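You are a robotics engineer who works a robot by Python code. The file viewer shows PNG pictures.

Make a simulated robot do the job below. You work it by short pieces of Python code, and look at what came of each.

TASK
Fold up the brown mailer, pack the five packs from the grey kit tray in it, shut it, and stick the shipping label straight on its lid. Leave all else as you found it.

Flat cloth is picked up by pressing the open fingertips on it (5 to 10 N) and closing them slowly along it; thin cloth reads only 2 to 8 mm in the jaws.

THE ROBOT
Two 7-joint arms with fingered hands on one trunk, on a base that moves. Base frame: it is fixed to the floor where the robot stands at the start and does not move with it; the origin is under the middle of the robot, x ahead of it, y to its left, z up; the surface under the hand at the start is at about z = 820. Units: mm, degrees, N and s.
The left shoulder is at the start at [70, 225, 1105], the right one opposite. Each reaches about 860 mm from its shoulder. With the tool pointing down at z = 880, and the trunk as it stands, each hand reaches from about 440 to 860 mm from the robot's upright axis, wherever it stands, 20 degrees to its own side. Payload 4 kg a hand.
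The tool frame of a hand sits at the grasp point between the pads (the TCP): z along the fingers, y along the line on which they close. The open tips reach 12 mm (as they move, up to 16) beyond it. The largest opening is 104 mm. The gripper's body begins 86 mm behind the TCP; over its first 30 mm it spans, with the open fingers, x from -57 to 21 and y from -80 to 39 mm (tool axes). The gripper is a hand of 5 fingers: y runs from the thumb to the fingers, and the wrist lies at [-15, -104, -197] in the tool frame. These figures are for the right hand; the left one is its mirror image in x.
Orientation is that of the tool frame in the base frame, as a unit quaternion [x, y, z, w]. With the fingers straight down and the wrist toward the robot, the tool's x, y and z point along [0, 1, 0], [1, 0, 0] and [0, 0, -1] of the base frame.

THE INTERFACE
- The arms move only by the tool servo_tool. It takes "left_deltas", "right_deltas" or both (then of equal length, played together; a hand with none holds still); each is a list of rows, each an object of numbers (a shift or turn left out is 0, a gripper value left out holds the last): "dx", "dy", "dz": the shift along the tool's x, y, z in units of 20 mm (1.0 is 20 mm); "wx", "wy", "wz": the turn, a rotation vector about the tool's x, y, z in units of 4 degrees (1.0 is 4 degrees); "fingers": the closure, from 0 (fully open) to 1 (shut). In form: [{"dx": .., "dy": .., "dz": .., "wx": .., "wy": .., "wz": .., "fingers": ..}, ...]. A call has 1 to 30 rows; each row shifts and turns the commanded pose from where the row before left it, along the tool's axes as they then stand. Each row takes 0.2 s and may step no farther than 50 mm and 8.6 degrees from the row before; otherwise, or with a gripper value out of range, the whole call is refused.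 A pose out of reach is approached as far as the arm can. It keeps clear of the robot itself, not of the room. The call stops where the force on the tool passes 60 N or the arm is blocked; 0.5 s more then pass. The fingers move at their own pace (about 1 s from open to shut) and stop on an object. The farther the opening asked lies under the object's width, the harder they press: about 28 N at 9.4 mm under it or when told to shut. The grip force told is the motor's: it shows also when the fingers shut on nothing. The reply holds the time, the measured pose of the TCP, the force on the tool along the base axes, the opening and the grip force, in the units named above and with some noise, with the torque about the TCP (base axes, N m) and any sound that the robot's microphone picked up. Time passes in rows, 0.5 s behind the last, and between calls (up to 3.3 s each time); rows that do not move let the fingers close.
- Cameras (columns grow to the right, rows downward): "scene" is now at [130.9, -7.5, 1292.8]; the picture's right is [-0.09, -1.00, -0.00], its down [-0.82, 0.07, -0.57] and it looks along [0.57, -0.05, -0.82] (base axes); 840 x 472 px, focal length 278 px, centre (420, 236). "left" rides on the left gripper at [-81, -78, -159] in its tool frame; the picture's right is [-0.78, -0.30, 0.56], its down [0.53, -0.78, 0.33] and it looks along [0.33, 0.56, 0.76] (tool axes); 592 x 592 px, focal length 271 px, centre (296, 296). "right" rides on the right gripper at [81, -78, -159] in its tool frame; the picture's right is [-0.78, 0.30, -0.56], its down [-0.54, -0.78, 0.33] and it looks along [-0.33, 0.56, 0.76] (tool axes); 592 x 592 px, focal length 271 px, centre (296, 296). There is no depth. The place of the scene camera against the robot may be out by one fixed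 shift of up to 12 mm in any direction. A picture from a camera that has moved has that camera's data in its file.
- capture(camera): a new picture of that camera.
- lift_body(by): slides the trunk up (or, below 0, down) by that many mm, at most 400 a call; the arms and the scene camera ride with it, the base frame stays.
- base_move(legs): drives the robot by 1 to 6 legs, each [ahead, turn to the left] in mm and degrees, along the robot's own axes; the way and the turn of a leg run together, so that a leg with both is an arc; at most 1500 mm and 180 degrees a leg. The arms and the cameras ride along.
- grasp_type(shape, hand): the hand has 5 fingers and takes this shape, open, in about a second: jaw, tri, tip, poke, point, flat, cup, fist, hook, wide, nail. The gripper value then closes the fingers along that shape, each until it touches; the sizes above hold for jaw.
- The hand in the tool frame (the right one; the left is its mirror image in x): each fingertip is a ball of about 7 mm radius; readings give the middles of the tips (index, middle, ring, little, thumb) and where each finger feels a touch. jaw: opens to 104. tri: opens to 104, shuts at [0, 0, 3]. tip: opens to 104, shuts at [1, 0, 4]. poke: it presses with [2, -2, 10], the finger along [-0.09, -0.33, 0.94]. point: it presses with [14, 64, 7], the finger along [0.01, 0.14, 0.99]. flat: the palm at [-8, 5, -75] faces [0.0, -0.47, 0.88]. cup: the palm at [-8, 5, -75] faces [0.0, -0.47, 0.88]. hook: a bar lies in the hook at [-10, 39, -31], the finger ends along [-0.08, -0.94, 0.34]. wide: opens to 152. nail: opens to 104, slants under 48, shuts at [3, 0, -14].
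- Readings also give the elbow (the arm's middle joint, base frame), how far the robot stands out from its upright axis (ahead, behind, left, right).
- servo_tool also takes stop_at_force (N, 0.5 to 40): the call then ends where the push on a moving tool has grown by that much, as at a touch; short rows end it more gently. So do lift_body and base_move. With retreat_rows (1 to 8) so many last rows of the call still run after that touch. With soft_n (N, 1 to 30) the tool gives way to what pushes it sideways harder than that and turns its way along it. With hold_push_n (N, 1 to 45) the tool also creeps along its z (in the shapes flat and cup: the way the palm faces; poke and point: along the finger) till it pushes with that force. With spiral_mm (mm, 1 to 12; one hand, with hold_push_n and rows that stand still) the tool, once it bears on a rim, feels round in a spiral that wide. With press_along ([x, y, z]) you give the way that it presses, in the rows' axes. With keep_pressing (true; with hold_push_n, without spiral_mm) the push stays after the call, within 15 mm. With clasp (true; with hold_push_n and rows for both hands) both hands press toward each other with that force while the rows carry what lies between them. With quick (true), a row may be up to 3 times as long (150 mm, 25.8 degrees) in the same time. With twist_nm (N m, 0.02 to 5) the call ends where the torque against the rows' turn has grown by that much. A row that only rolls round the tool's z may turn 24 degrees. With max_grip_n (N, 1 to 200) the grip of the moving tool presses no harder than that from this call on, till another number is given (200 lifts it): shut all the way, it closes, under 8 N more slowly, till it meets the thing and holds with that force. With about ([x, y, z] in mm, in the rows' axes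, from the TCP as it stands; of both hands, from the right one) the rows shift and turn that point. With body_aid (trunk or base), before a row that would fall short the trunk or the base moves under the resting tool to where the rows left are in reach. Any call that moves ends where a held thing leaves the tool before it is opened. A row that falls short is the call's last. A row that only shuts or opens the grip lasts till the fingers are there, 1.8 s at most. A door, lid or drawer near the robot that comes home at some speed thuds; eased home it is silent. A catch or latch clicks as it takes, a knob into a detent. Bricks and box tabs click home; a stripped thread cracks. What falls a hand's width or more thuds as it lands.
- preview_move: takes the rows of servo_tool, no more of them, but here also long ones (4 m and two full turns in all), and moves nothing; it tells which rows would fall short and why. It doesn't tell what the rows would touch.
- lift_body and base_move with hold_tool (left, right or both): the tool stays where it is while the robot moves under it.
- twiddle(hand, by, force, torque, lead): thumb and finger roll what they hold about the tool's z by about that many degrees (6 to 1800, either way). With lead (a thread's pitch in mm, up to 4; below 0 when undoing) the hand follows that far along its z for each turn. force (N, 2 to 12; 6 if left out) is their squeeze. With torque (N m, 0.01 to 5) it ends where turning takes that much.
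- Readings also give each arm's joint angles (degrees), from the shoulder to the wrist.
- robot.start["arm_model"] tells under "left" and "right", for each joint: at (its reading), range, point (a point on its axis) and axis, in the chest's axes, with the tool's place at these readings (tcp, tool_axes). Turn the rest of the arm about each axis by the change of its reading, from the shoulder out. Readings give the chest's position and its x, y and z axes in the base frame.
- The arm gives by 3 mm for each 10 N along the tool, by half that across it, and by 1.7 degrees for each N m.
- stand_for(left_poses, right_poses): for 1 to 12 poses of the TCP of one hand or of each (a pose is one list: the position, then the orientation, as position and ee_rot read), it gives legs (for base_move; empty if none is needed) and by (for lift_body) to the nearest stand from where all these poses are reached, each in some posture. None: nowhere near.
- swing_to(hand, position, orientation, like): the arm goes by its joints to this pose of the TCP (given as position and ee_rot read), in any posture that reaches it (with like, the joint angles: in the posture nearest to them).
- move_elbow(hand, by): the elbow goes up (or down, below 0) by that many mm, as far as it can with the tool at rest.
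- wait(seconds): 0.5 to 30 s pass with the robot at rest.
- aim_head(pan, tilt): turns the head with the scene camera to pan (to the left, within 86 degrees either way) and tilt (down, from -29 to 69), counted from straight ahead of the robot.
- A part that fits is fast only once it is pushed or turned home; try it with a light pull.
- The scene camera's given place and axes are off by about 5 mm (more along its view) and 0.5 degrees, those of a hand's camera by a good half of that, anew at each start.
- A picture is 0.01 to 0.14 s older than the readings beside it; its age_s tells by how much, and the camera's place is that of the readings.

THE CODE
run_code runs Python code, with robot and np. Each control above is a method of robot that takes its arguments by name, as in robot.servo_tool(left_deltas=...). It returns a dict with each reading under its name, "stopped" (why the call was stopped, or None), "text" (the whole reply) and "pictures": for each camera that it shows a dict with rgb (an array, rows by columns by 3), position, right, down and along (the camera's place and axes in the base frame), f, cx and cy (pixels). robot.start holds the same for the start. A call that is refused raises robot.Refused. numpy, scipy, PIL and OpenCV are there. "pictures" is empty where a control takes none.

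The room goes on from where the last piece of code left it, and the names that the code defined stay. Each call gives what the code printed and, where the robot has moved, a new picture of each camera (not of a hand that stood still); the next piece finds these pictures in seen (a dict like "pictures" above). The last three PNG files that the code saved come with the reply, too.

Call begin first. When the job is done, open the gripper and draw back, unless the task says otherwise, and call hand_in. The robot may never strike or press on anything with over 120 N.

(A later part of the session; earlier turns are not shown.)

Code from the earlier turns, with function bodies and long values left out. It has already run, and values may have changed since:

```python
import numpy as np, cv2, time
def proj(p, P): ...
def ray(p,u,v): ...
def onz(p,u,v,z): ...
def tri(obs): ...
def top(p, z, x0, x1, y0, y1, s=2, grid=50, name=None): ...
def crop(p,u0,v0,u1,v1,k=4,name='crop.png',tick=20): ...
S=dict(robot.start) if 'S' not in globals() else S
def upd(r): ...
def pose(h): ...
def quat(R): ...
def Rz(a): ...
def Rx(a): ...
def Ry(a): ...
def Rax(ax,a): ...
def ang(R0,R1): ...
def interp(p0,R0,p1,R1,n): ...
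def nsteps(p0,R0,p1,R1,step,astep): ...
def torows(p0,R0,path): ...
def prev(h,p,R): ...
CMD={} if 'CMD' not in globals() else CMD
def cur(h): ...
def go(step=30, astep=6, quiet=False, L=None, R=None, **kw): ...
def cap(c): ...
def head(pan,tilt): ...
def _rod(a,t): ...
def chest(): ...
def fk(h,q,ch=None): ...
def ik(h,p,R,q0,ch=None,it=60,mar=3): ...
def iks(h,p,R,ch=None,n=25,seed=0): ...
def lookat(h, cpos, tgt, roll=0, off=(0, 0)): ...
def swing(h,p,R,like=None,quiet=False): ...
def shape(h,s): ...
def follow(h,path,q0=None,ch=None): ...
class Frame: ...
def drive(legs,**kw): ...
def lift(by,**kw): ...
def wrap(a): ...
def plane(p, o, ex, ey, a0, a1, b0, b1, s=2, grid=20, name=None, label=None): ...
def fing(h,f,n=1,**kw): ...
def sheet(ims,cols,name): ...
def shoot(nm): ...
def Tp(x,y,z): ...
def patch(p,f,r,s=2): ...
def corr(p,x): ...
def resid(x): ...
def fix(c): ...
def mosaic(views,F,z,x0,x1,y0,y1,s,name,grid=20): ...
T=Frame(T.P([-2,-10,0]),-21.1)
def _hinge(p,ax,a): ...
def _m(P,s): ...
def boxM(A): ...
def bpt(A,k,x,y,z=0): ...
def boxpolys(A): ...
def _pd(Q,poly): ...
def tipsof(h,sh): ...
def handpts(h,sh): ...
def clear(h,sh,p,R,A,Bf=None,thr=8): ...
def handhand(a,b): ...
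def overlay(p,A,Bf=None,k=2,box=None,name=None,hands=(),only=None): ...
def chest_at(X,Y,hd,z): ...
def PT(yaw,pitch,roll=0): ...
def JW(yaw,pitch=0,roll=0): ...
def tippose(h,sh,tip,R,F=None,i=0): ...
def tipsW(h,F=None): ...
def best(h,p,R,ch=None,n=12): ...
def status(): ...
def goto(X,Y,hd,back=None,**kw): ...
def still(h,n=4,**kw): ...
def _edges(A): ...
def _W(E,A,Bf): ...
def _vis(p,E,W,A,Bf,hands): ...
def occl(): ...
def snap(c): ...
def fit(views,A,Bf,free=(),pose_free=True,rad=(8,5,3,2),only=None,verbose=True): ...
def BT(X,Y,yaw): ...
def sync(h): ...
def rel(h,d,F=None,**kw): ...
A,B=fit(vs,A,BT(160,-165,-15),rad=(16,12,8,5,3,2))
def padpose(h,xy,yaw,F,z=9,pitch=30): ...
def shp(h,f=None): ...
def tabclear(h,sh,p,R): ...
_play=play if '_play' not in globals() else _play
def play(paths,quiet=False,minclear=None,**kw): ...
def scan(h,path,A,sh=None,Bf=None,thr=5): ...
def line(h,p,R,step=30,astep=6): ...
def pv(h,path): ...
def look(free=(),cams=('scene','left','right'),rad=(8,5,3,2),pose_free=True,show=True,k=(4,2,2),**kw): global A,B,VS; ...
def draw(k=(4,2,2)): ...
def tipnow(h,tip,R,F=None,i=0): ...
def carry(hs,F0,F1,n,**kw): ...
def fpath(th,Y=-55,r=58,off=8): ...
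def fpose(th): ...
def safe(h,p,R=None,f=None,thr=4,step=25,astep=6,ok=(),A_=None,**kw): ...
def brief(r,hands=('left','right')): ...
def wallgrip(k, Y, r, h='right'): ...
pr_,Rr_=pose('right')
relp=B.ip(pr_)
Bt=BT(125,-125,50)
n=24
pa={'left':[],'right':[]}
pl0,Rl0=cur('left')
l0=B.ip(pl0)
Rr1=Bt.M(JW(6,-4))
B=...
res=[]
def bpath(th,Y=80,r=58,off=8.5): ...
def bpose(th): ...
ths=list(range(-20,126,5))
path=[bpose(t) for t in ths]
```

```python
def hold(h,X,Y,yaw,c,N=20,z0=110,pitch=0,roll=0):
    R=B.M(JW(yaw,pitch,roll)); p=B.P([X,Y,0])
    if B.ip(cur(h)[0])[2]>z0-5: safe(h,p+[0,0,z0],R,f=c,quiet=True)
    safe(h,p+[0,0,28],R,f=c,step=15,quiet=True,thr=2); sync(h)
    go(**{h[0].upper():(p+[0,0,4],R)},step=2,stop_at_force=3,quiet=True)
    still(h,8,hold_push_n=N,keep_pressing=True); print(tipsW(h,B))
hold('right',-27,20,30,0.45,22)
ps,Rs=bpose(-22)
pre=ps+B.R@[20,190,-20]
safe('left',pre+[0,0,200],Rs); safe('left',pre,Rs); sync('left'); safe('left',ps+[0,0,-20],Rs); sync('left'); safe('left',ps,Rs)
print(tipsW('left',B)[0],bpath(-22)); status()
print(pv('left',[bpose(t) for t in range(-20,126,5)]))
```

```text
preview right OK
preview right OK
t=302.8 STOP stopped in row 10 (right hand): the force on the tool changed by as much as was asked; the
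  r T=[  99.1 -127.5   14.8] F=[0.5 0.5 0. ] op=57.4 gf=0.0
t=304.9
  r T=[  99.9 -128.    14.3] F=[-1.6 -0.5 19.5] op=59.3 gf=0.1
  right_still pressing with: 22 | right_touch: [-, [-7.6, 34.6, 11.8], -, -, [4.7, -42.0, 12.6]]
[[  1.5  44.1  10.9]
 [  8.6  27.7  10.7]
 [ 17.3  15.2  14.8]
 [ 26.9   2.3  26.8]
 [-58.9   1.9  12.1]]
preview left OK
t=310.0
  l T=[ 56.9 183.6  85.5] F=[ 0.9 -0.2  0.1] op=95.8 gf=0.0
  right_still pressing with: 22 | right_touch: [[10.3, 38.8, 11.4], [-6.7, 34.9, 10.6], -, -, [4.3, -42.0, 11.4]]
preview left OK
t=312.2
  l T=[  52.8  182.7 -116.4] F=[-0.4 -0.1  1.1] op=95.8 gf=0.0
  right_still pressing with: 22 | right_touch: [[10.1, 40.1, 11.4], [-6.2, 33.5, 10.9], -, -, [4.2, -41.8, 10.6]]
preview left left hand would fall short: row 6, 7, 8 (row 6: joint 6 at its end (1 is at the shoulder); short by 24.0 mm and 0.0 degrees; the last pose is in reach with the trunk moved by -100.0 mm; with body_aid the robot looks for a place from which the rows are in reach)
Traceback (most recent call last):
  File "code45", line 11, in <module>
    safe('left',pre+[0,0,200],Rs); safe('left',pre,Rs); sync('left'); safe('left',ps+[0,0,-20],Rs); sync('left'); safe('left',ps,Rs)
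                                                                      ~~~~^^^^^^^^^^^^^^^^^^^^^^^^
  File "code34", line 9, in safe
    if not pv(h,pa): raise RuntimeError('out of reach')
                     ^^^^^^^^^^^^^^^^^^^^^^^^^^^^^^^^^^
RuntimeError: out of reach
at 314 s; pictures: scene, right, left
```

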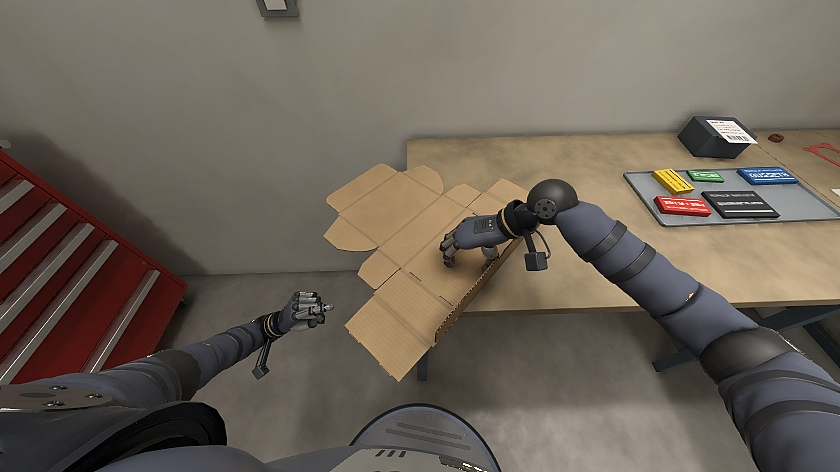

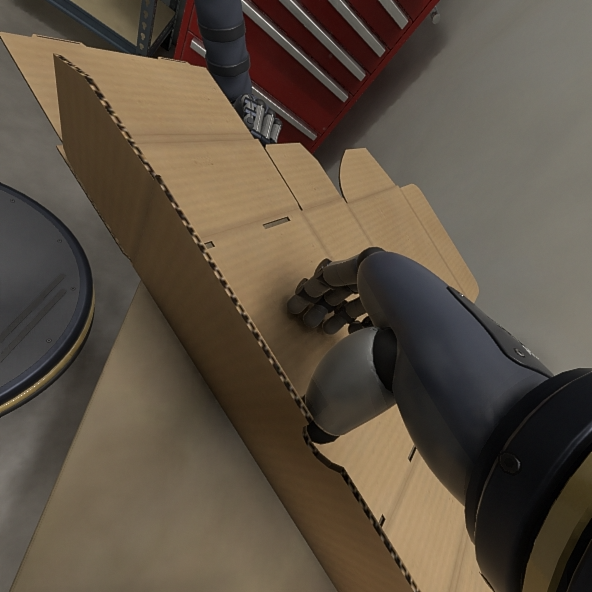

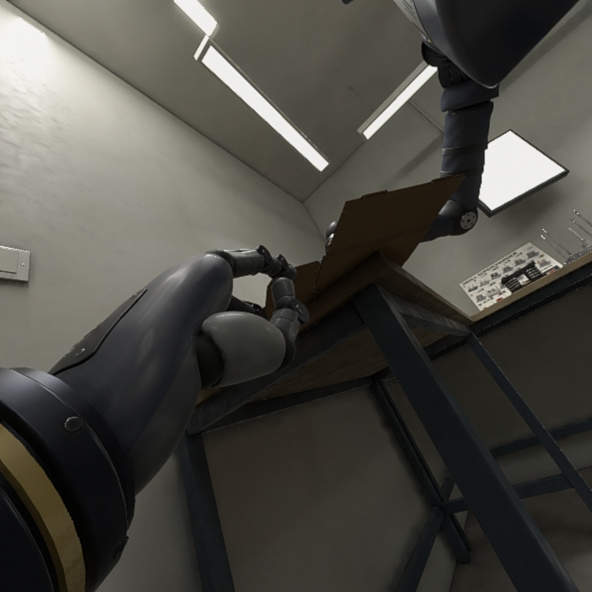

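```python
def mk(h0,p0_):
    def f(th): return tippose('left','point',bpath(th,Y=82),PT(np.interp(th,[0,60],[h0,-128]),np.interp(th,[0,40,120],[p0_,-5,15])))
    return f
for h0,p0_ in((-110,-15),(-115,-12),(-105,-18),(-120,-8)):
    f=mk(h0,p0_); ths=list(range(-20,126,5)); path=[f(t) for t in ths]
    print(h0,p0_,scan('left',path,[dict(f=96,b=max(0,t)) for t in ths],'point',thr=10))
    pv('left',line('left',path[0][0]+[0,0,-10],path[0][1])+path)
```

```text
-110 -15 {'b': ('index2', -7, 4), 'ebl': ('index1', -8, 4), 'wl': ('index1', -5, 6), 'lid': ('index2', -4, 7)}
preview left OK
-115 -12 {'b': ('index2', -8, 4), 'ebl': ('index1', -6, 4), 'lid': ('index2', -6, 6), 'wl': ('index1', -8, 5)}
preview left OK
-105 -18 {'b': ('index2', -5, 4), 'ebl': ('index1', -6, 4), 'wl': ('index1', -3, 7), 'lid': ('index2', -2, 8)}
preview left OK
-120 -8 {'b': ('index2', -8, 4), 'lid': ('index2', -8, 6), 'ebl': ('index1', -4, 3), 'wl': ('index1', -9, 4)}
preview left OK
at 314 s; pictures: scene
```

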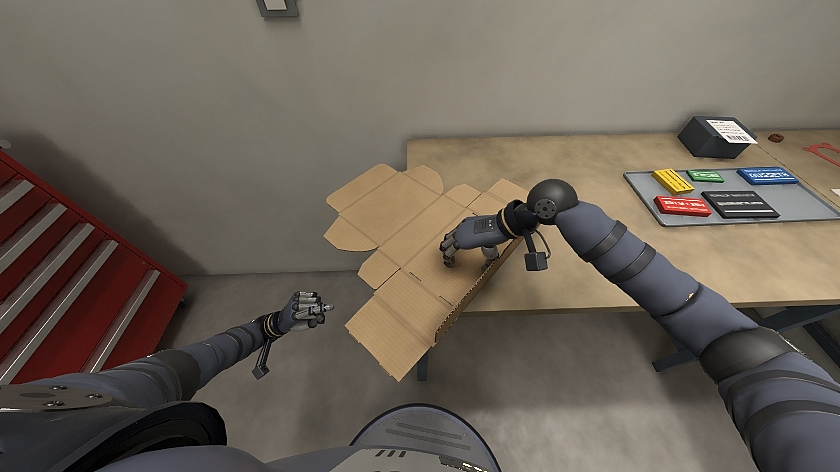

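```python
bpose=mk(-110,-15); ps,Rs=bpose(-20)
safe('left',ps+[0,0,-15],Rs); sync('left')
for a,b in((-25,30),(30,90)):
    r=play({'left':[bpose(t) for t in np.arange(a+5,b+1,5)]},quiet=True)
    if r['stopped']: break
    still('left',4); print(tipsW('left',B)[0],bpath(b,82))
A['b']=85; look(free=['f','b','lid'],rad=(16,10,5,3,2))
```

```text
preview left OK
t=315.7
  l T=[ 170.6   46.6 -103.6] F=[ 0.5 -0.1  0. ] op=95.8 gf=0.0
  right_still pressing with: 22 | right_touch: [[10.1, 39.4, 10.5], [-7.7, 33.9, 10.9], -, -, [3.5, -42.2, 10.5]]
t=319.7
  l T=[174.7  57.7 -40.3] F=[-0.2  0.5 -6.3] op=95.8 gf=0.1
  left_touch: [[-17.3, 68.6, -3.1], -, -, -, -] | right_still pressing with: 22 | right_touch: [[9.3, 39.1, 11.1], [-8.3, 33.0, 11.3], -, -, [4.6, -41.8, 10.9]]
[136.8  82.2  18.2] [134.   82.   22.4]
t=323.6
  l T=[145.1  40.4   7.9] F=[1.9 2.3 0.5] op=0.0 gf=0.0
  left_touch: [[-18.4, 70.1, 5.5], -, -, -, -] | right_still pressing with: 22 | right_touch: [[9.8, 39.7, 11.1], [-8.5, 33.3, 10.6], -, -, [4.6, -42.3, 11.4]]
[92.  83.8 60.6] [88.  82.  58.8]
fit T [ 129.3 -124.8] yaw 46.2 {'f': (90.7, 68), 'b': (84.6, 28), 'lid': (1.1, 4)} n 524 inl 0.8
at 324 s; pictures: scene, left, a.png, b.png, c.png
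```

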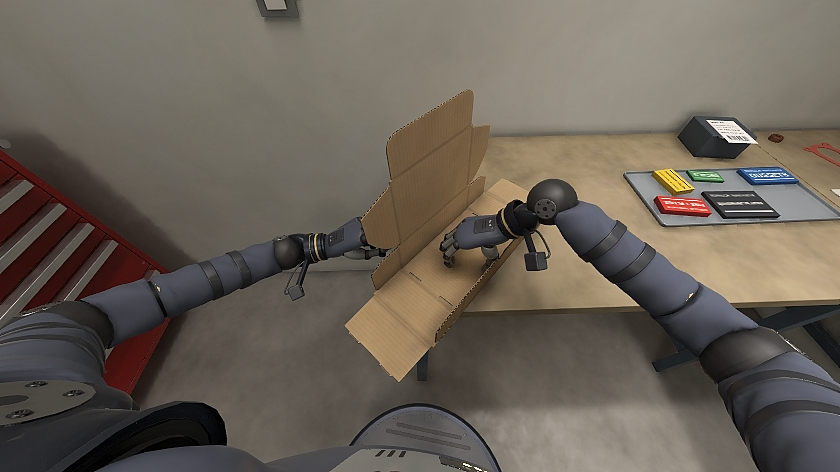

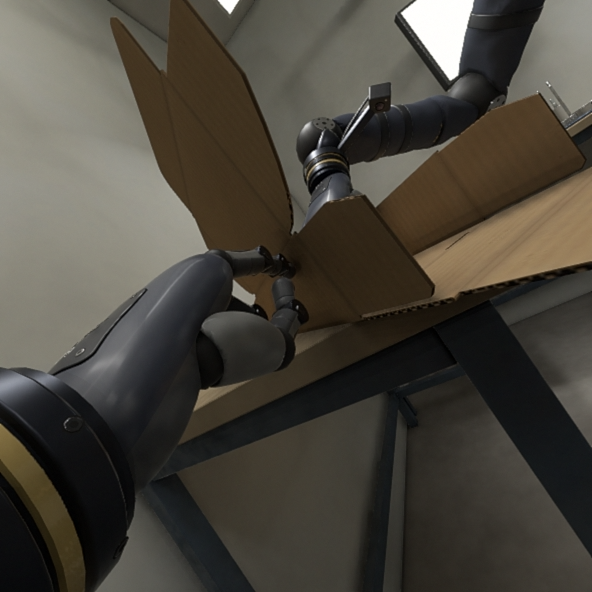

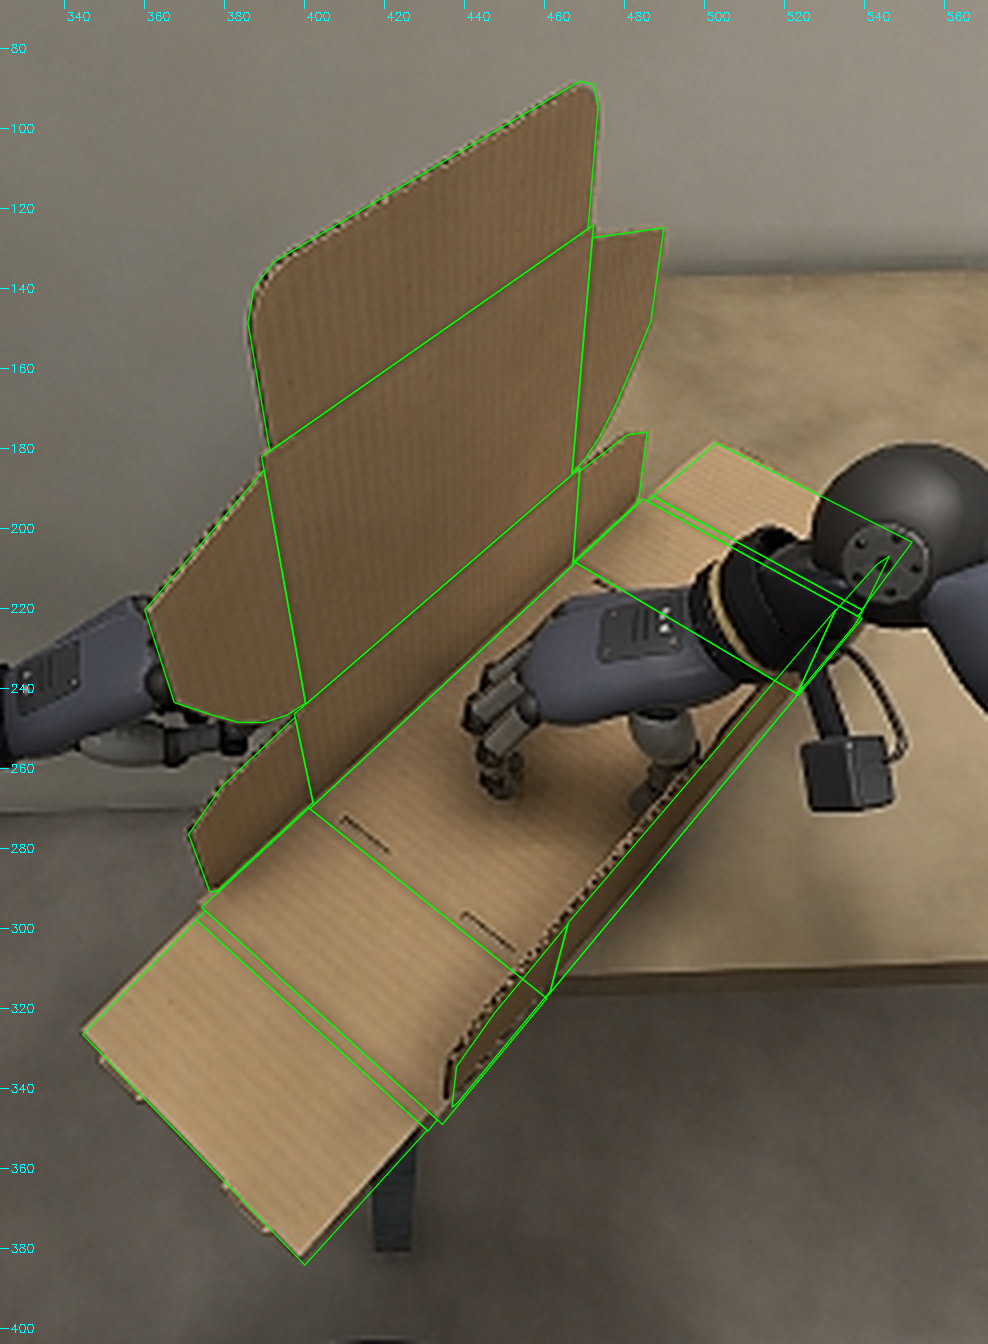

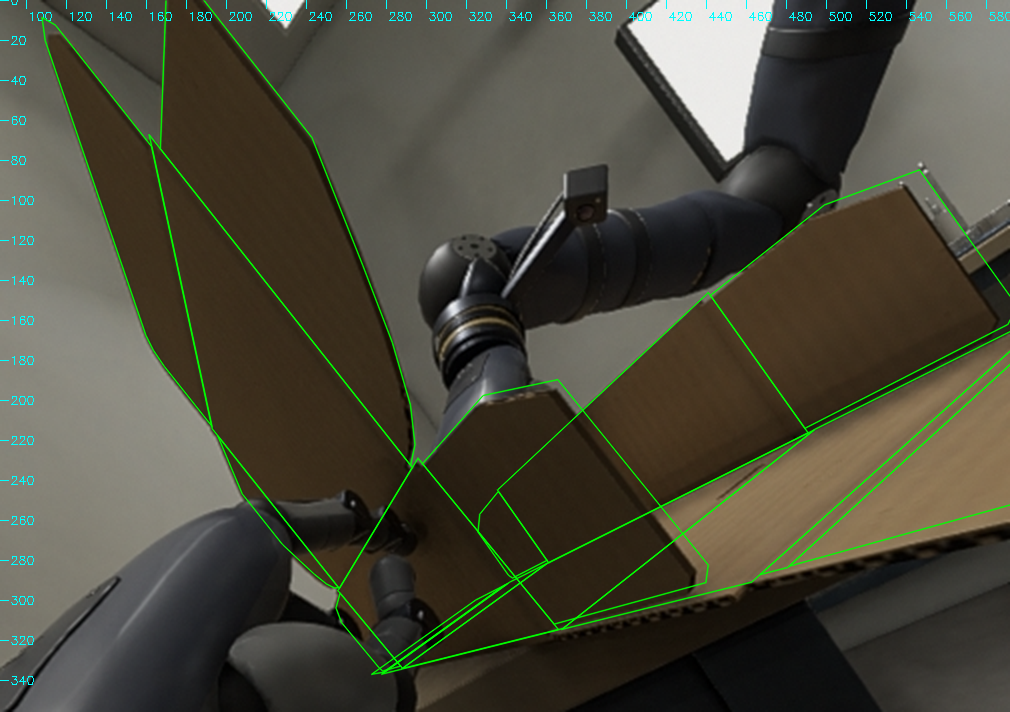

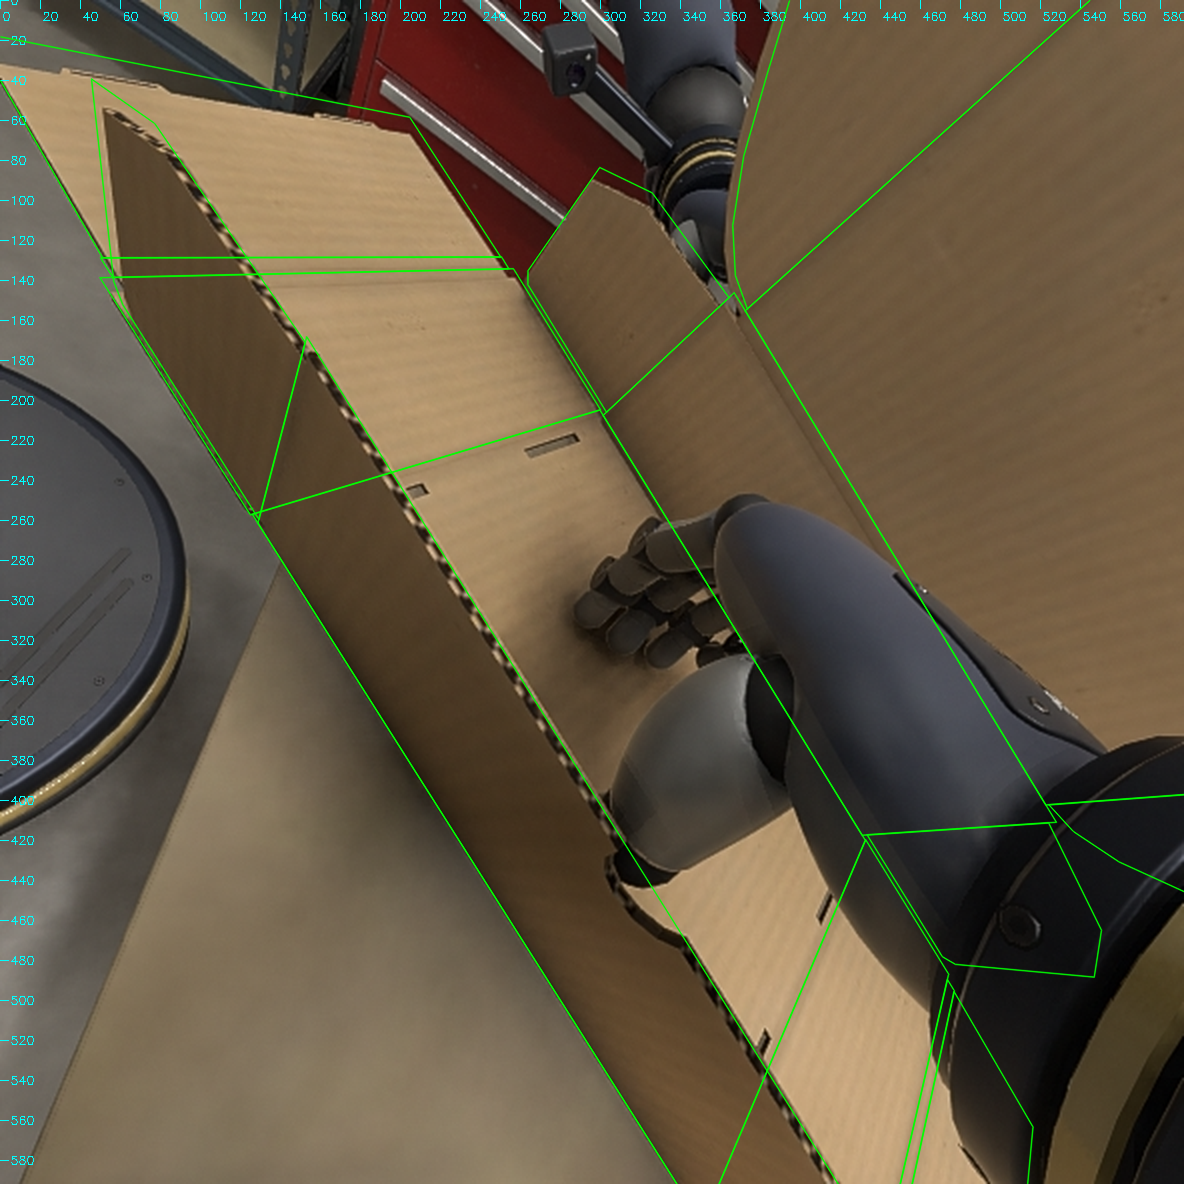

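```python
r=play({'left':[bpose(t) for t in np.arange(94,123,4)]}); still('left',3); print(tipsW('left',B)[0],bpath(122,82))
A['b']=118; look(free=['b','lid'],cams=('scene','left'),rad=(16,10,5,3,2),show=False); overlay(VS[0],A,k=3,name='a.png')
r=play({'left':[bpose(t) for t in np.arange(118,61,-4)]}); still('left',3)
A['b']=88; A['lid']=0; look(free=['f','b','lid'],cams=('scene','left'),rad=(16,10,5,3,2),show=False); overlay(VS[0],A,k=3,name='b.png');
```

```text
t=325.7
  l T=[117.2  21.3  10.1] F=[3.2 2.8 0. ] op=95.9 gf=0.1
  left_touch: [[-19.1, 67.2, 6.4], -, -, -, -] | right_still pressing with: 22 | right_touch: [[10.1, 38.8, 11.4], [-8.5, 33.4, 10.7], -, [-52.4, 25.6, -84.8], [4.3, -41.8, 10.7]]
t=326.4
  l T=[117.2  21.3   9.6] F=[3.  2.5 0.7] op=95.9 gf=0.0
  left_touch: [[-18.9, 66.6, 4.9], -, -, -, -] | right_still pressing with: 22 | right_touch: [[9.9, 38.7, 10.6], [-8.5, 33.1, 10.8], -, [-52.2, 25.3, -84.6], [4.3, -41.7, 10.5]]
[60.2 85.6 55.1] [56.  82.  54.5]
fit T [ 131.6 -122. ] yaw 46.3 {'b': (120.3, 26), 'lid': (-0.3, 3)} n 417 inl 0.85
t=329.9
  l T=[163.2  50.1  -9.5] F=[-0.2 -0.6 -0.3] op=0.3 gf=0.0
  right_still pressing with: 22 | right_touch: [[10.1, 39.3, 11.3], [-8.0, 34.0, 11.1], -, -, [3.5, -41.9, 11.0]]
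t=330.5
  l T=[163.1  50.   -9.6] F=[ 0.1 -0.   0. ] op=0.3 gf=0.0
  right_still pressing with: 22 | right_touch: [[10.8, 39.0, 10.7], [-7.7, 34.3, 11.0], -, -, [4.5, -42.4, 10.6]]
fit T [ 130.9 -123.1] yaw 46.1 {'f': (91.0, 51), 'b': (77.0, 29), 'lid': (10.5, 1)} n 345 inl 0.83
at 331 s; pictures: scene, left, a.png, b.png
```

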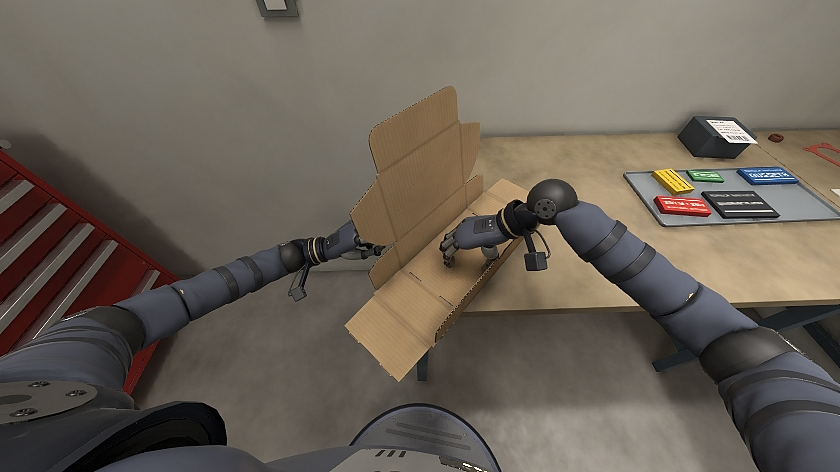

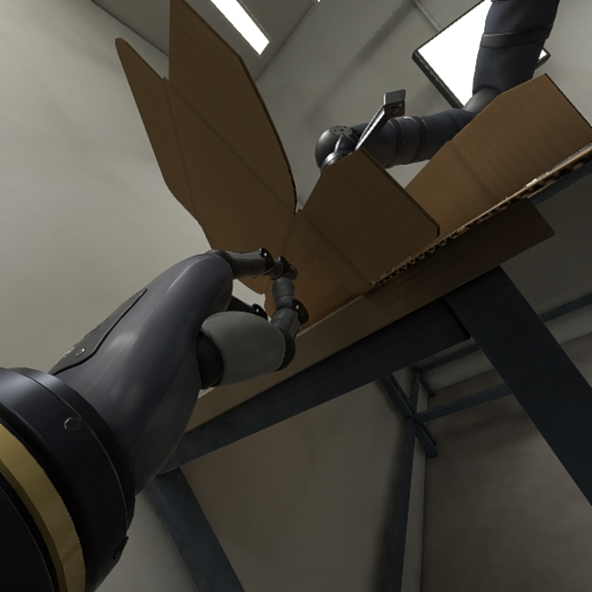

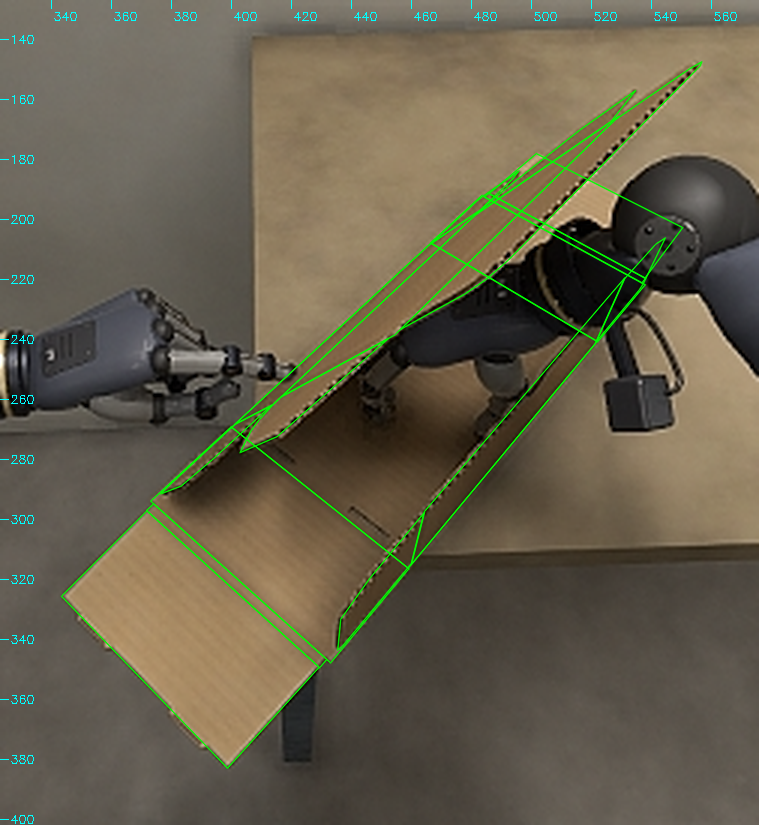

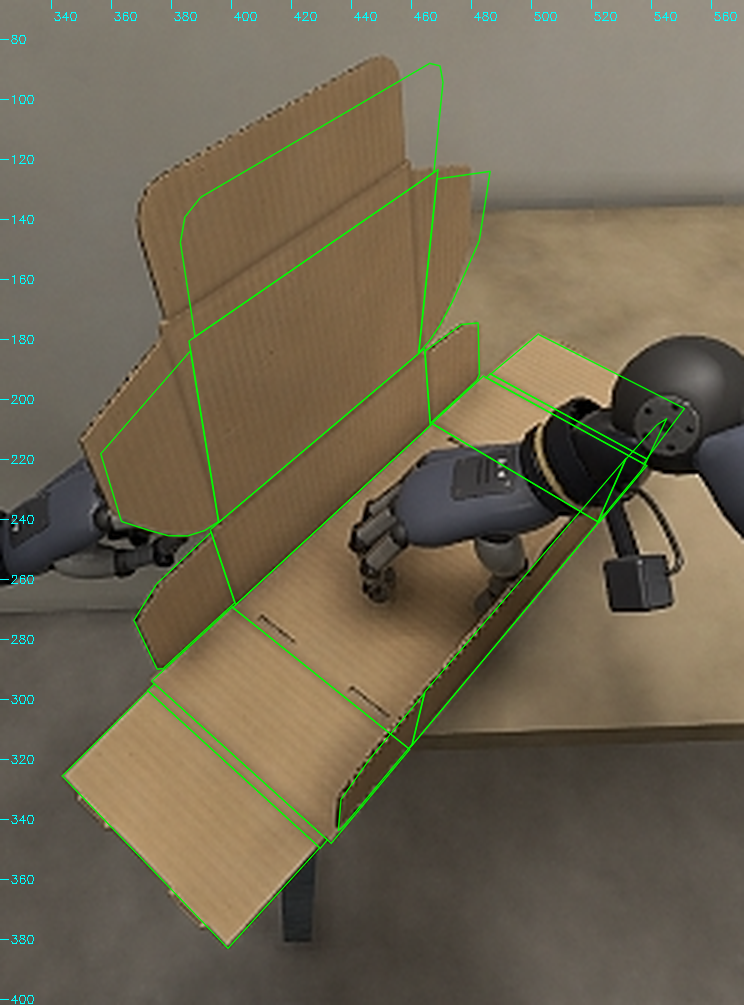

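```python
A['b']=77; A['lid']=0; A,B=fit(VS,A,B,['f','b'])
r=play({'left':[bpose(t) for t in np.arange(70,135,4)]}); still('left',3); print(tipsW('left',B)[0],bpath(134,82))
A['b']=128; A['lid']=-15; look(free=['b','lid'],cams=('scene','left'),rad=(16,10,5,3,2),show=False); overlay(VS[0],A,k=3,name='a.png'); overlay(VS[1],A,k=2,name='c.png')
r=play({'left':[bpose(t) for t in np.arange(130,61,-4)]}); still('left',3)
A['b']=85; A['lid']=0; look(free=['f','b'],cams=('scene','left'),rad=(16,10,5,3,2),show=False); overlay(VS[0],A,k=3,name='b.png');
```

```text
fit T [ 130.9 -123.1] yaw 46.1 {'f': (90.9, 51), 'b': (78.5, 30)} n 429 inl 0.86
t=334.4
  l T=[114.4  19.3   4.2] F=[5.6 9.  4.7] op=0.3 gf=0.1
  left_touch: [[-16.8, 68.5, 5.3], -, -, -, -] | right_still pressing with: 22 | right_touch: [[10.6, 38.8, 10.6], [-7.3, 32.6, 11.3], [-34.4, 51.7, -52.1], [-50.7, 25.2, -83.8], [3.9, -41.8, 10.3]]
t=335.1
  l T=[115.6  19.4   4.9] F=[5.4 9.9 3.7] op=96.0 gf=0.1
  left_touch: [[-18.8, 69.2, 5.0], -, -, -, -] | right_still pressing with: 22 | right_touch: [[9.9, 39.1, 11.1], [-8.5, 32.6, 11.1], [-32.4, 52.8, -52.3], [-50.6, 24.6, -84.2], [3.3, -42.2, 10.9]]
[55.8 83.9 52.1] [45.3 82.  48.4]
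fit T [ 132.1 -122.5] yaw 46.4 {'b': (122.7, 24), 'lid': (-6.4, 3)} n 420 inl 0.81
t=339.0
  l T=[161.7  52.3  -9.2] F=[-0.4  0.2 -0.1] op=0.2 gf=0.0
  right_still pressing with: 22 | right_touch: [[9.3, 39.3, 11.2], [-8.5, 33.1, 10.6], -, -, [3.8, -42.3, 11.6]]
t=339.7
  l T=[161.6  52.1  -9. ] F=[-0.1 -0.1 -0.1] op=0.2 gf=0.0
  right_still pressing with: 22 | right_touch: [[10.5, 39.6, 11.1], [-8.2, 34.1, 10.3], -, -, [3.9, -42.0, 10.7]]
fit T [ 130.9 -123.8] yaw 46.1 {'f': (91.4, 56), 'b': (89.6, 25)} n 446 inl 0.87
at 340 s; pictures: scene, a.png, c.png, b.png
```

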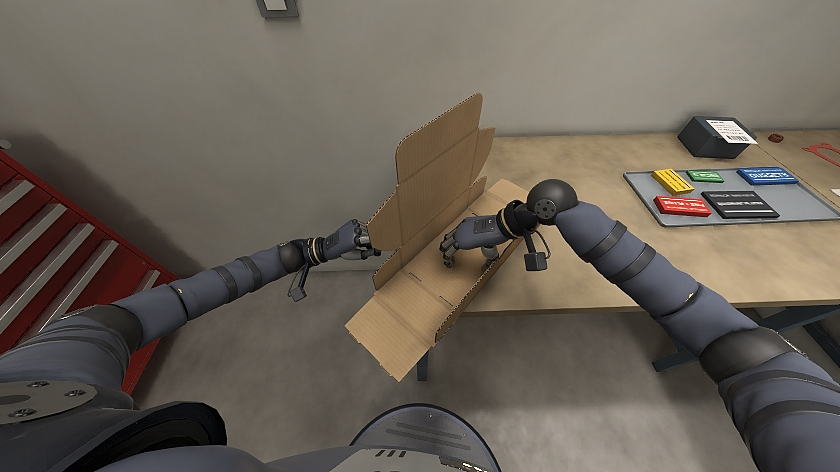

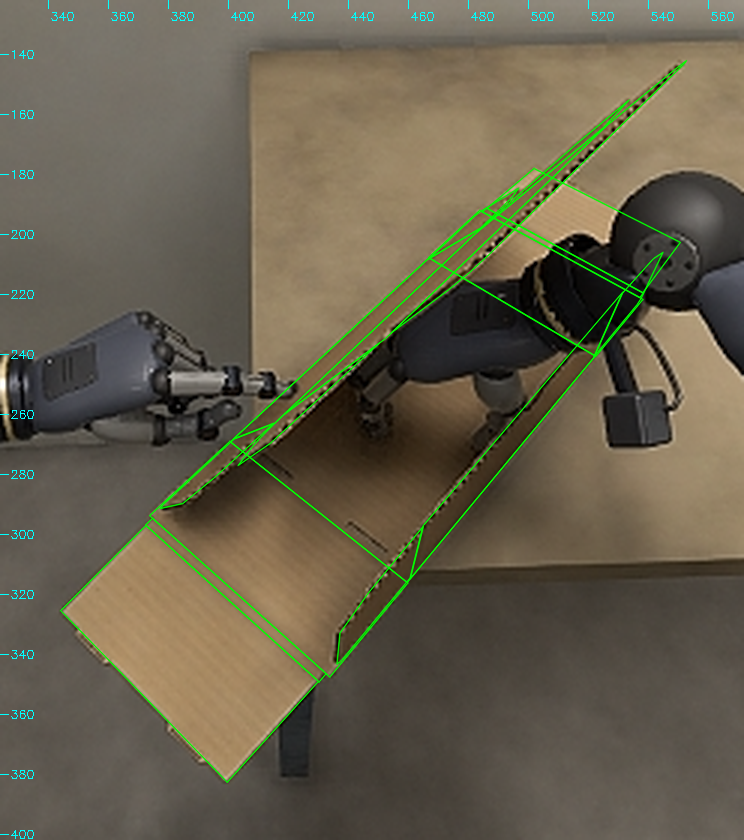

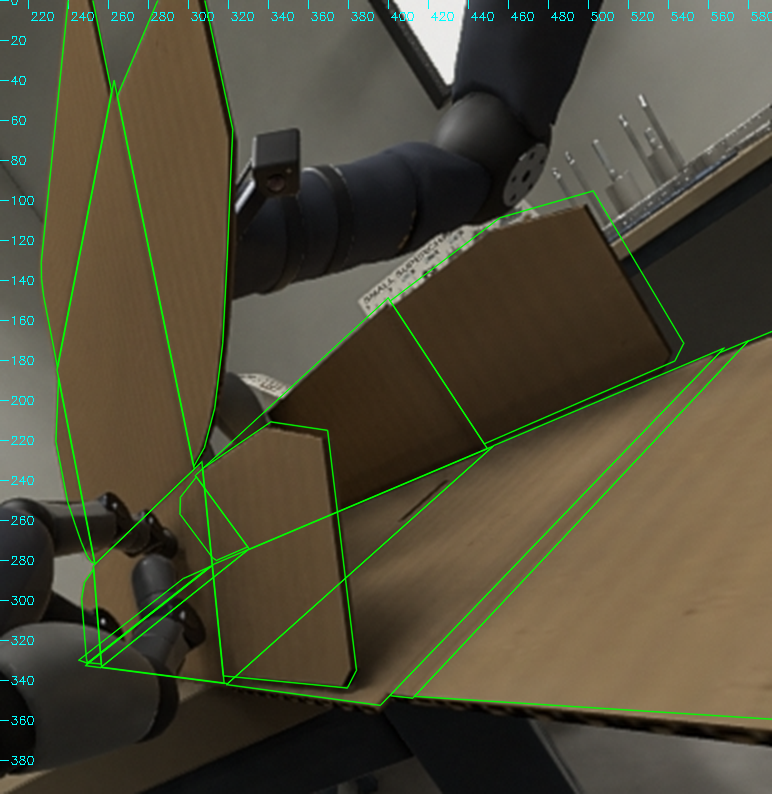

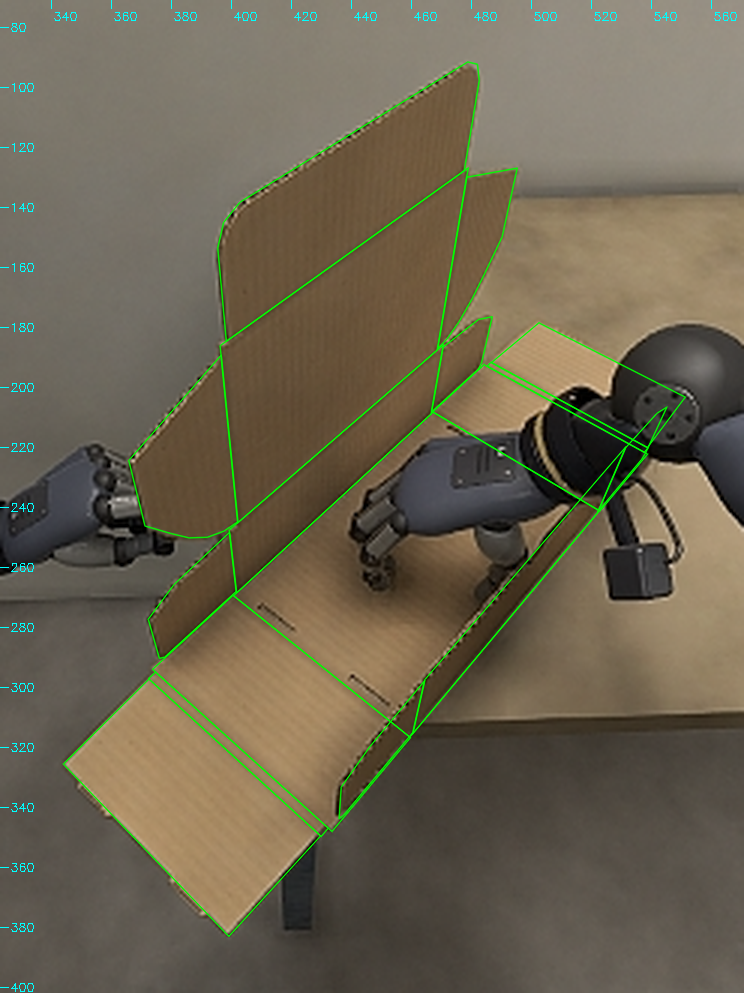

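```python
lib12 = r'''
def earpose(k,phi,r=52,z=42,pitch=40):
    # k: efl, ebl, efr, ebr ; finger on the outer face of the ear
    sx=1 if k[1]=='b' else -1; sy=1 if k[2]=='l' else -1; t=np.radians(phi); off=8.5
    tip=np.array([sx*(79.5-r*np.sin(t)+off*np.cos(t)),sy*(119.5+r*np.cos(t)+off*np.sin(t)),z])
    hd=np.interp(phi,[0,125],[-122,-80]) if sx>0 else np.interp(phi,[0,125],[-62,-100])
    return tippose('left' if sy>0 else 'right','point',tip,PT(hd*sy,pitch))
def jawpose(sy,Pf,Pt,X=-8):
    # fingertips at Pf=(Y,z), thumb tip at Pt, for the side sy (Y counted outward)
    Pf=np.array(Pf,float);Pt=np.array(Pt,float); d=Pf-Pt; sep=np.linalg.norm(d); pitch=np.degrees(np.arctan2(d[1],-d[0]))
    c=float(np.clip((119-sep)/104,0,1)); R=JW(-90*sy,pitch); m=(Pf+Pt)/2
    return B.P(np.array([X,sy*m[0],m[1]])-R@np.array([0,0,3.])),B.M(R),c
def sidestate(sy,th,al):
    n='l' if sy>0 else 'r'; return {'s'+n:th,'r'+n:al/2,'i'+n:al/2}
def raisepose(sy,th,d=52,X=-8):
    t=np.radians(th); r=79+d; off=9
    Pf=np.array([122.5+r*np.cos(t)+off*np.sin(t),r*np.sin(t)-off*np.cos(t)]); pit=np.radians(np.interp(th,[0,90],[95,80]))
    return jawpose(sy,Pf,Pf+85*np.array([np.cos(pit),-np.sin(pit)]),X)
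def rollpose(sy,al,d=52,X=-8,ty=131.5):
    a=np.radians(al); off=11.5
    Pf=np.array([119.3-d*np.sin(a)+off*np.cos(a),79+d*np.cos(a)+off*np.sin(a)])
    Pt=[np.interp(al,[0,50],[146,ty]),np.interp(al,[0,90,135,160,180],[48,55,45,34,28])]
    return jawpose(sy,Pf,Pt,X)
'''
open('lib12.py','w').write(lib12); exec(lib12)
look(free=['f','b'],cams=('scene','left'),show=False)
A0=dict(f=93,b=90)
for k in('ebl','efl'):
    ph=list(range(-15,126,10)); print(k,scan('left',[earpose(k,p) for p in ph],[dict(A0,**{k:max(p,0)}) for p in ph],'point',thr=10))
A1=dict(A0,ebl=90,efl=90)
ths=list(range(-10,91,10)); print('raise',scan('left',[raisepose(1,t) for t in ths],[dict(A1,**sidestate(1,max(t,0),0)) for t in ths],thr=8) if 0 else [ (t,clear('left',raisepose(1,t)[2],*raisepose(1,t)[:2],dict(A1,**sidestate(1,max(t,0),0)),thr=8)) for t in ths])
for al in range(0,181,15):
    p,R,c=rollpose(1,al); print(al,round(c,2),clear('left',c,p,R,dict(A1,**sidestate(1,90,al)),thr=8))
keys=[earpose('ebl',-15),earpose('ebl',125),earpose('efl',-15),earpose('efl',125),raisepose(1,-10),raisepose(1,90),rollpose(1,90),rollpose(1,180)]
for st in [(-348,0,-12,1160),(-430,-150,0,1160),(-400,-200,15,1160),(-350,-280,30,1160)]:
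    ch=chest_at(*st); print(st,[ (lambda b:b and (b[0],b[3]))(best('left',k[0],k[1],ch,n=8)) for k in keys],best('right',B.P([-15,-35,12]),B.M(JW(45)),ch))
```

```text
fit T [ 130.9 -123.8] yaw 46.1 {'f': (91.3, 56), 'b': (89.6, 26)} n 448 inl 0.87
ebl {'ebl': ('indexT', 1, 2)}
efl {'efl': ('indexT', -1, 14)}
raise [(-10, []), (0, [('il', 'middle2', -7)]), (10, [('il', 'middle2', -7)]), (20, [('il', 'middle2', -5)]), (30, [('il', 'middle2', -2)]), (40, [('il', 'middle2', 1)]), (50, [('il', 'middleT', 1)]), (60, [('il', 'middleT', 1)]), (70, [('il', 'middleT', 1)]), (80, [('il', 'middleT', 1)]), (90, [('il', 'middleT', 0)])]
0 0.33 [('il', 'middleT', 0)]
15 0.31 [('il', 'middleT', -1)]
30 0.31 [('sl', 'thumbT', 7), ('il', 'middleT', -2)]
45 0.34 [('efl', 'thumbT', 6), ('sl', 'thumbT', 3), ('il', 'middleT', -2)]
60 0.37 [('efl', 'thumbT', 4), ('sl', 'thumbT', 1), ('il', 'middleT', -3)]
75 0.4 [('efl', 'thumbT', 4), ('sl', 'thumbT', 1), ('il', 'middleT', -3)]
90 0.44 [('efl', 'thumbT', 4), ('sl', 'thumbT', 1), ('il', 'middleT', -2)]
105 0.47 [('efl', 'thumbT', 4), ('sl', 'thumbT', 1), ('rl', 'thumb2', 7), ('il', 'middleT', -2)]
120 0.52 [('efl', 'thumbT', 4), ('sl', 'thumbT', 1), ('rl', 'thumb2', 5), ('il', 'middleT', -2)]
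135 0.59 [('efl', 'thumbT', 4), ('sl', 'thumbT', 1), ('rl', 'thumb2', 3), ('il', 'middleT', -1)]
150 0.68 [('efl', 'thumbT', 4), ('sl', 'thumbT', 1), ('rl', 'thumb2', 4), ('il', 'middleT', -1)]
165 0.79 [('efl', 'thumbT', 4), ('sl', 'thumbT', 1), ('rl', 'thumb1', 6), ('il', 'middleT', 0)]
180 0.92 [('efl', 'indexT', 3), ('ebl', 'middleT', 4), ('sl', 'thumbT', 1), ('rl', 'thumb1', 7), ('il', 'middleT', 0)]
(-348, 0, -12, 1160) [(17, [-101, 509, 330]), None, (6, [-328, 289, 34]), None, None, None, None, (12, [55, 332, 238])] (37, [55, 27, -59, 83, 89, -78, -59], 'el', [-105, -418, 176])
(-430, -150, 0, 1160) [(19, [-241, 236, 77]), (18, [-355, 49, 10]), None, (21, [-347, 125, 13]), (11, [-383, 72, 10]), (4, [-369, 297, 95]), (17, [-321, 71, 12]), (25, [-212, 225, 85])] (39, [57, 16, -55, 69, 80, -75, -53], 'el', [-84, -449, 175])
(-400, -200, 15, 1160) [(11, [-229, 183, 92]), (20, [-371, 135, 25]), None, (28, [-356, 156, 34]), (12, [-384, 78, 12]), (5, [-370, 282, 120]), (23, [-328, 123, 27]), (31, [-233, 227, 122])] (47, [50, 36, -55, 91, 79, -68, -36], 'el', [-15, -515, 172])
(-350, -280, 30, 1160) [(11, [-223, 150, 148]), (27, [-346, 8, 20]), None, (19, [-287, 260, 342]), (4, [-339, 119, 63]), (8, [-390, 216, 145]), (30, [-345, 99, 51]), (35, [-276, 176, 135])] (35, [42, 48, -52, 109, 70, -62, -14], 'el', [84, -562, 177])
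at 340 s; pictures: none, as the robot has not moved
```

```python
import itertools
def reachscore(h,p,R,ch):
    cp,cR=ch; sg=1 if h=='left' else -1
    sh=cp+cR@np.array([70,sg*225,0.]); w=p+R@np.array([sg*15,-104.5,-197.]); ax=R@np.array([0,.602,.799]); d=w-sh; L=np.linalg.norm(d); u=d/L
    if L>630 or L<240: return -abs(L-np.clip(L,240,630))/3
    a=331.;b=312.; x=(L*L+a*a-b*b)/(2*L); hh=np.sqrt(max(a*a-x*x,0))
    out=cR@np.array([0,sg,0.]); dn=np.array([0,0,-1.]); bestm=-90
    for wv in (out,out+dn*0.6,out*0.4+dn,out-dn*0.4):
        e=wv-u*(wv@u); e/=np.linalg.norm(e); el=sh+u*x+e*hh; f=(w-el)/b
        j6=np.degrees(np.arccos(np.clip(f@ax,-1,1))); bestm=max(bestm,115-j6)
    wl=(w-cp)@cR
    return min(bestm,(635-L)/2.5,(L-250)/3,(np.hypot(wl[0],wl[1])-290)/2)
def stands(items,Xs,Ys,Hs,Zs,n=6):
    out=[]
    for st in itertools.product(Xs,Ys,Hs,Zs):
        ch=chest_at(*st); s=[reachscore(h,p,R,ch) for h,p,R in items]; out.append((round(min(s)),st,np.round(s).astype(int).tolist()))
    out.sort(key=lambda a:-a[0])
    for o in out[:n]: print(o)
    return out
items=[('left',k[0],k[1]) for k in keys]+[('right',B.P([-15,-35,12]),B.M(JW(30)))]
stands(items,range(-560,-300,40),range(-400,101,60),range(-20,50,15),(1160,1230,1300));
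```

```text
(2, (-520, -160, 10, 1160), [9, 63, 4, 69, 2, 57, 64, 60, 25])
(0, (-480, -220, 10, 1160), [13, 55, 0, 60, 4, 65, 53, 65, 34])
(0, (-480, -100, -5, 1160), [50, 33, 0, 38, 22, 56, 34, 49, 20])
(-1, (-400, -220, 25, 1160), [19, 49, -1, 55, 8, 68, 48, 59, 57])
(-1, (-400, -100, 10, 1160), [60, 27, -1, 32, 24, 35, 28, 44, 66])
(-1, (-360, -340, -20, 1160), [32, 33, -1, 36, -1, 4, 20, 13, 10])
at 340 s; pictures: none, as the robot has not moved
```

```python
lib13 = r'''
def drivecheck(legs):
    x,y,hd=S['robot x, y, heading']; F0=Frame([x,y,0],hd); F=F0; w={}
    for a,t in legs:
        n=int(max(abs(a)/25,abs(t)/3,1))+1
        for k in range(n):
            F=Frame(F.o+Rz(F.yaw+t/n/2)@[a/n,0,0],F.yaw+t/n)
            for h in('left','right'):
                p,R=pose(h)
                for kk,nm,d in clear(h,shp(h),F.P(F0.ip(p)),F.M(F0.iM(R)),A,thr=25):
                    if (h,kk) not in w or d<w[(h,kk)][1]: w[(h,kk)]=(nm,d)
    return w,T.ip(F.o)[:2],F.yaw-T.yaw
def legsto(X,Y,hd,back=None,pre=0):
    x,y,h0=S['robot x, y, heading']; x+=pre*np.cos(np.radians(h0)); y+=pre*np.sin(np.radians(h0))
    tg=T.P([X,Y,0])[:2]; d=tg-[x,y]; L=np.linalg.norm(d); hd=hd+T.yaw
    if L<8: legs=[[0,wrap(hd-h0)]]
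    else:
        b=np.degrees(np.arctan2(d[1],d[0])); c1=abs(wrap(b-h0))+abs(wrap(hd-b)); c2=abs(wrap(b+180-h0))+abs(wrap(hd-b-180))
        if back if back is not None else c2<c1: b+=180; L=-L
        legs=[[0,wrap(b-h0)],[L,0],[0,wrap(hd-b)]]
    return [l for l in [[pre,0]]+legs if abs(l[0])>1 or abs(l[1])>0.5]
def goto(X,Y,hd,pres=(0,-100,-200,-300,-400)):
    for pre in pres:
        legs=legsto(X,Y,hd,pre=pre); w,_,_=drivecheck(legs)
        if not w and max(abs(l[1]) for l in legs)<100: break
    else: raise RuntimeError('no safe drive %s'%w)
    print('legs',np.round(legs).tolist()); r=drive(legs); status(); return r
def unhold(h,up=110):
    CMD.pop(h,None); p,R=pose(h); _play({h:[(p+[0,0,d],R) for d in (8,16,24,32)]},quiet=True); sync(h)
    safe(h,np.r_[pose(h)[0][:2],p[2]+up],R,thr=-1,quiet=True)
'''
open('lib13.py','w').write(lib13); exec(lib13)
A.update(f=92,b=89.6,lid=0)
safe('left',pose('left')[0]+T.R@[-30,150,30],quiet=True)
unhold('right',140)
safe('right',T.P([40,-360,180]),T.M(JW(35)),quiet=True)
safe('left',T.P([20,260,180]),T.M(PT(-45,40)),quiet=True)
goto(-470,-110,3); head(0,42)
look(free=['f','b'],rad=(10,5,3,2),show=False); overlay(VS[0],A,k=3,name='a.png');
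```

```text
preview left OK
!! off right [ -1.5  -0.3 -12.1] 0.6
preview right OK
preview right OK
preview left OK
legs [[-200.0, 0.0], [0.0, -52.0], [168.0, 0.0], [0.0, 67.0]]
drive None [-95.4, 597.3, -16.3]
robot T [-474.2 -115.5] 4.8 chest z 1160.0
  left T [-193.3  240.3  178.9] q [17.8, 142.7, -64.6, 143.4, 57.1, 32.1, 27.9] el [-506.2  320.9  581. ] point
  right T [  -0.5 -348.3  179. ] q [43.9, 71.8, -29.4, 121.2, 90.0, -73.1, -5.2] el [-269.9 -641.5  270.3] jaw
fit T [ 130.7 -124.7] yaw 46.1 {'f': (90.7, 121), 'b': (89.7, 81)} n 925 inl 0.86
at 359 s; pictures: scene, right, left, a.png
```

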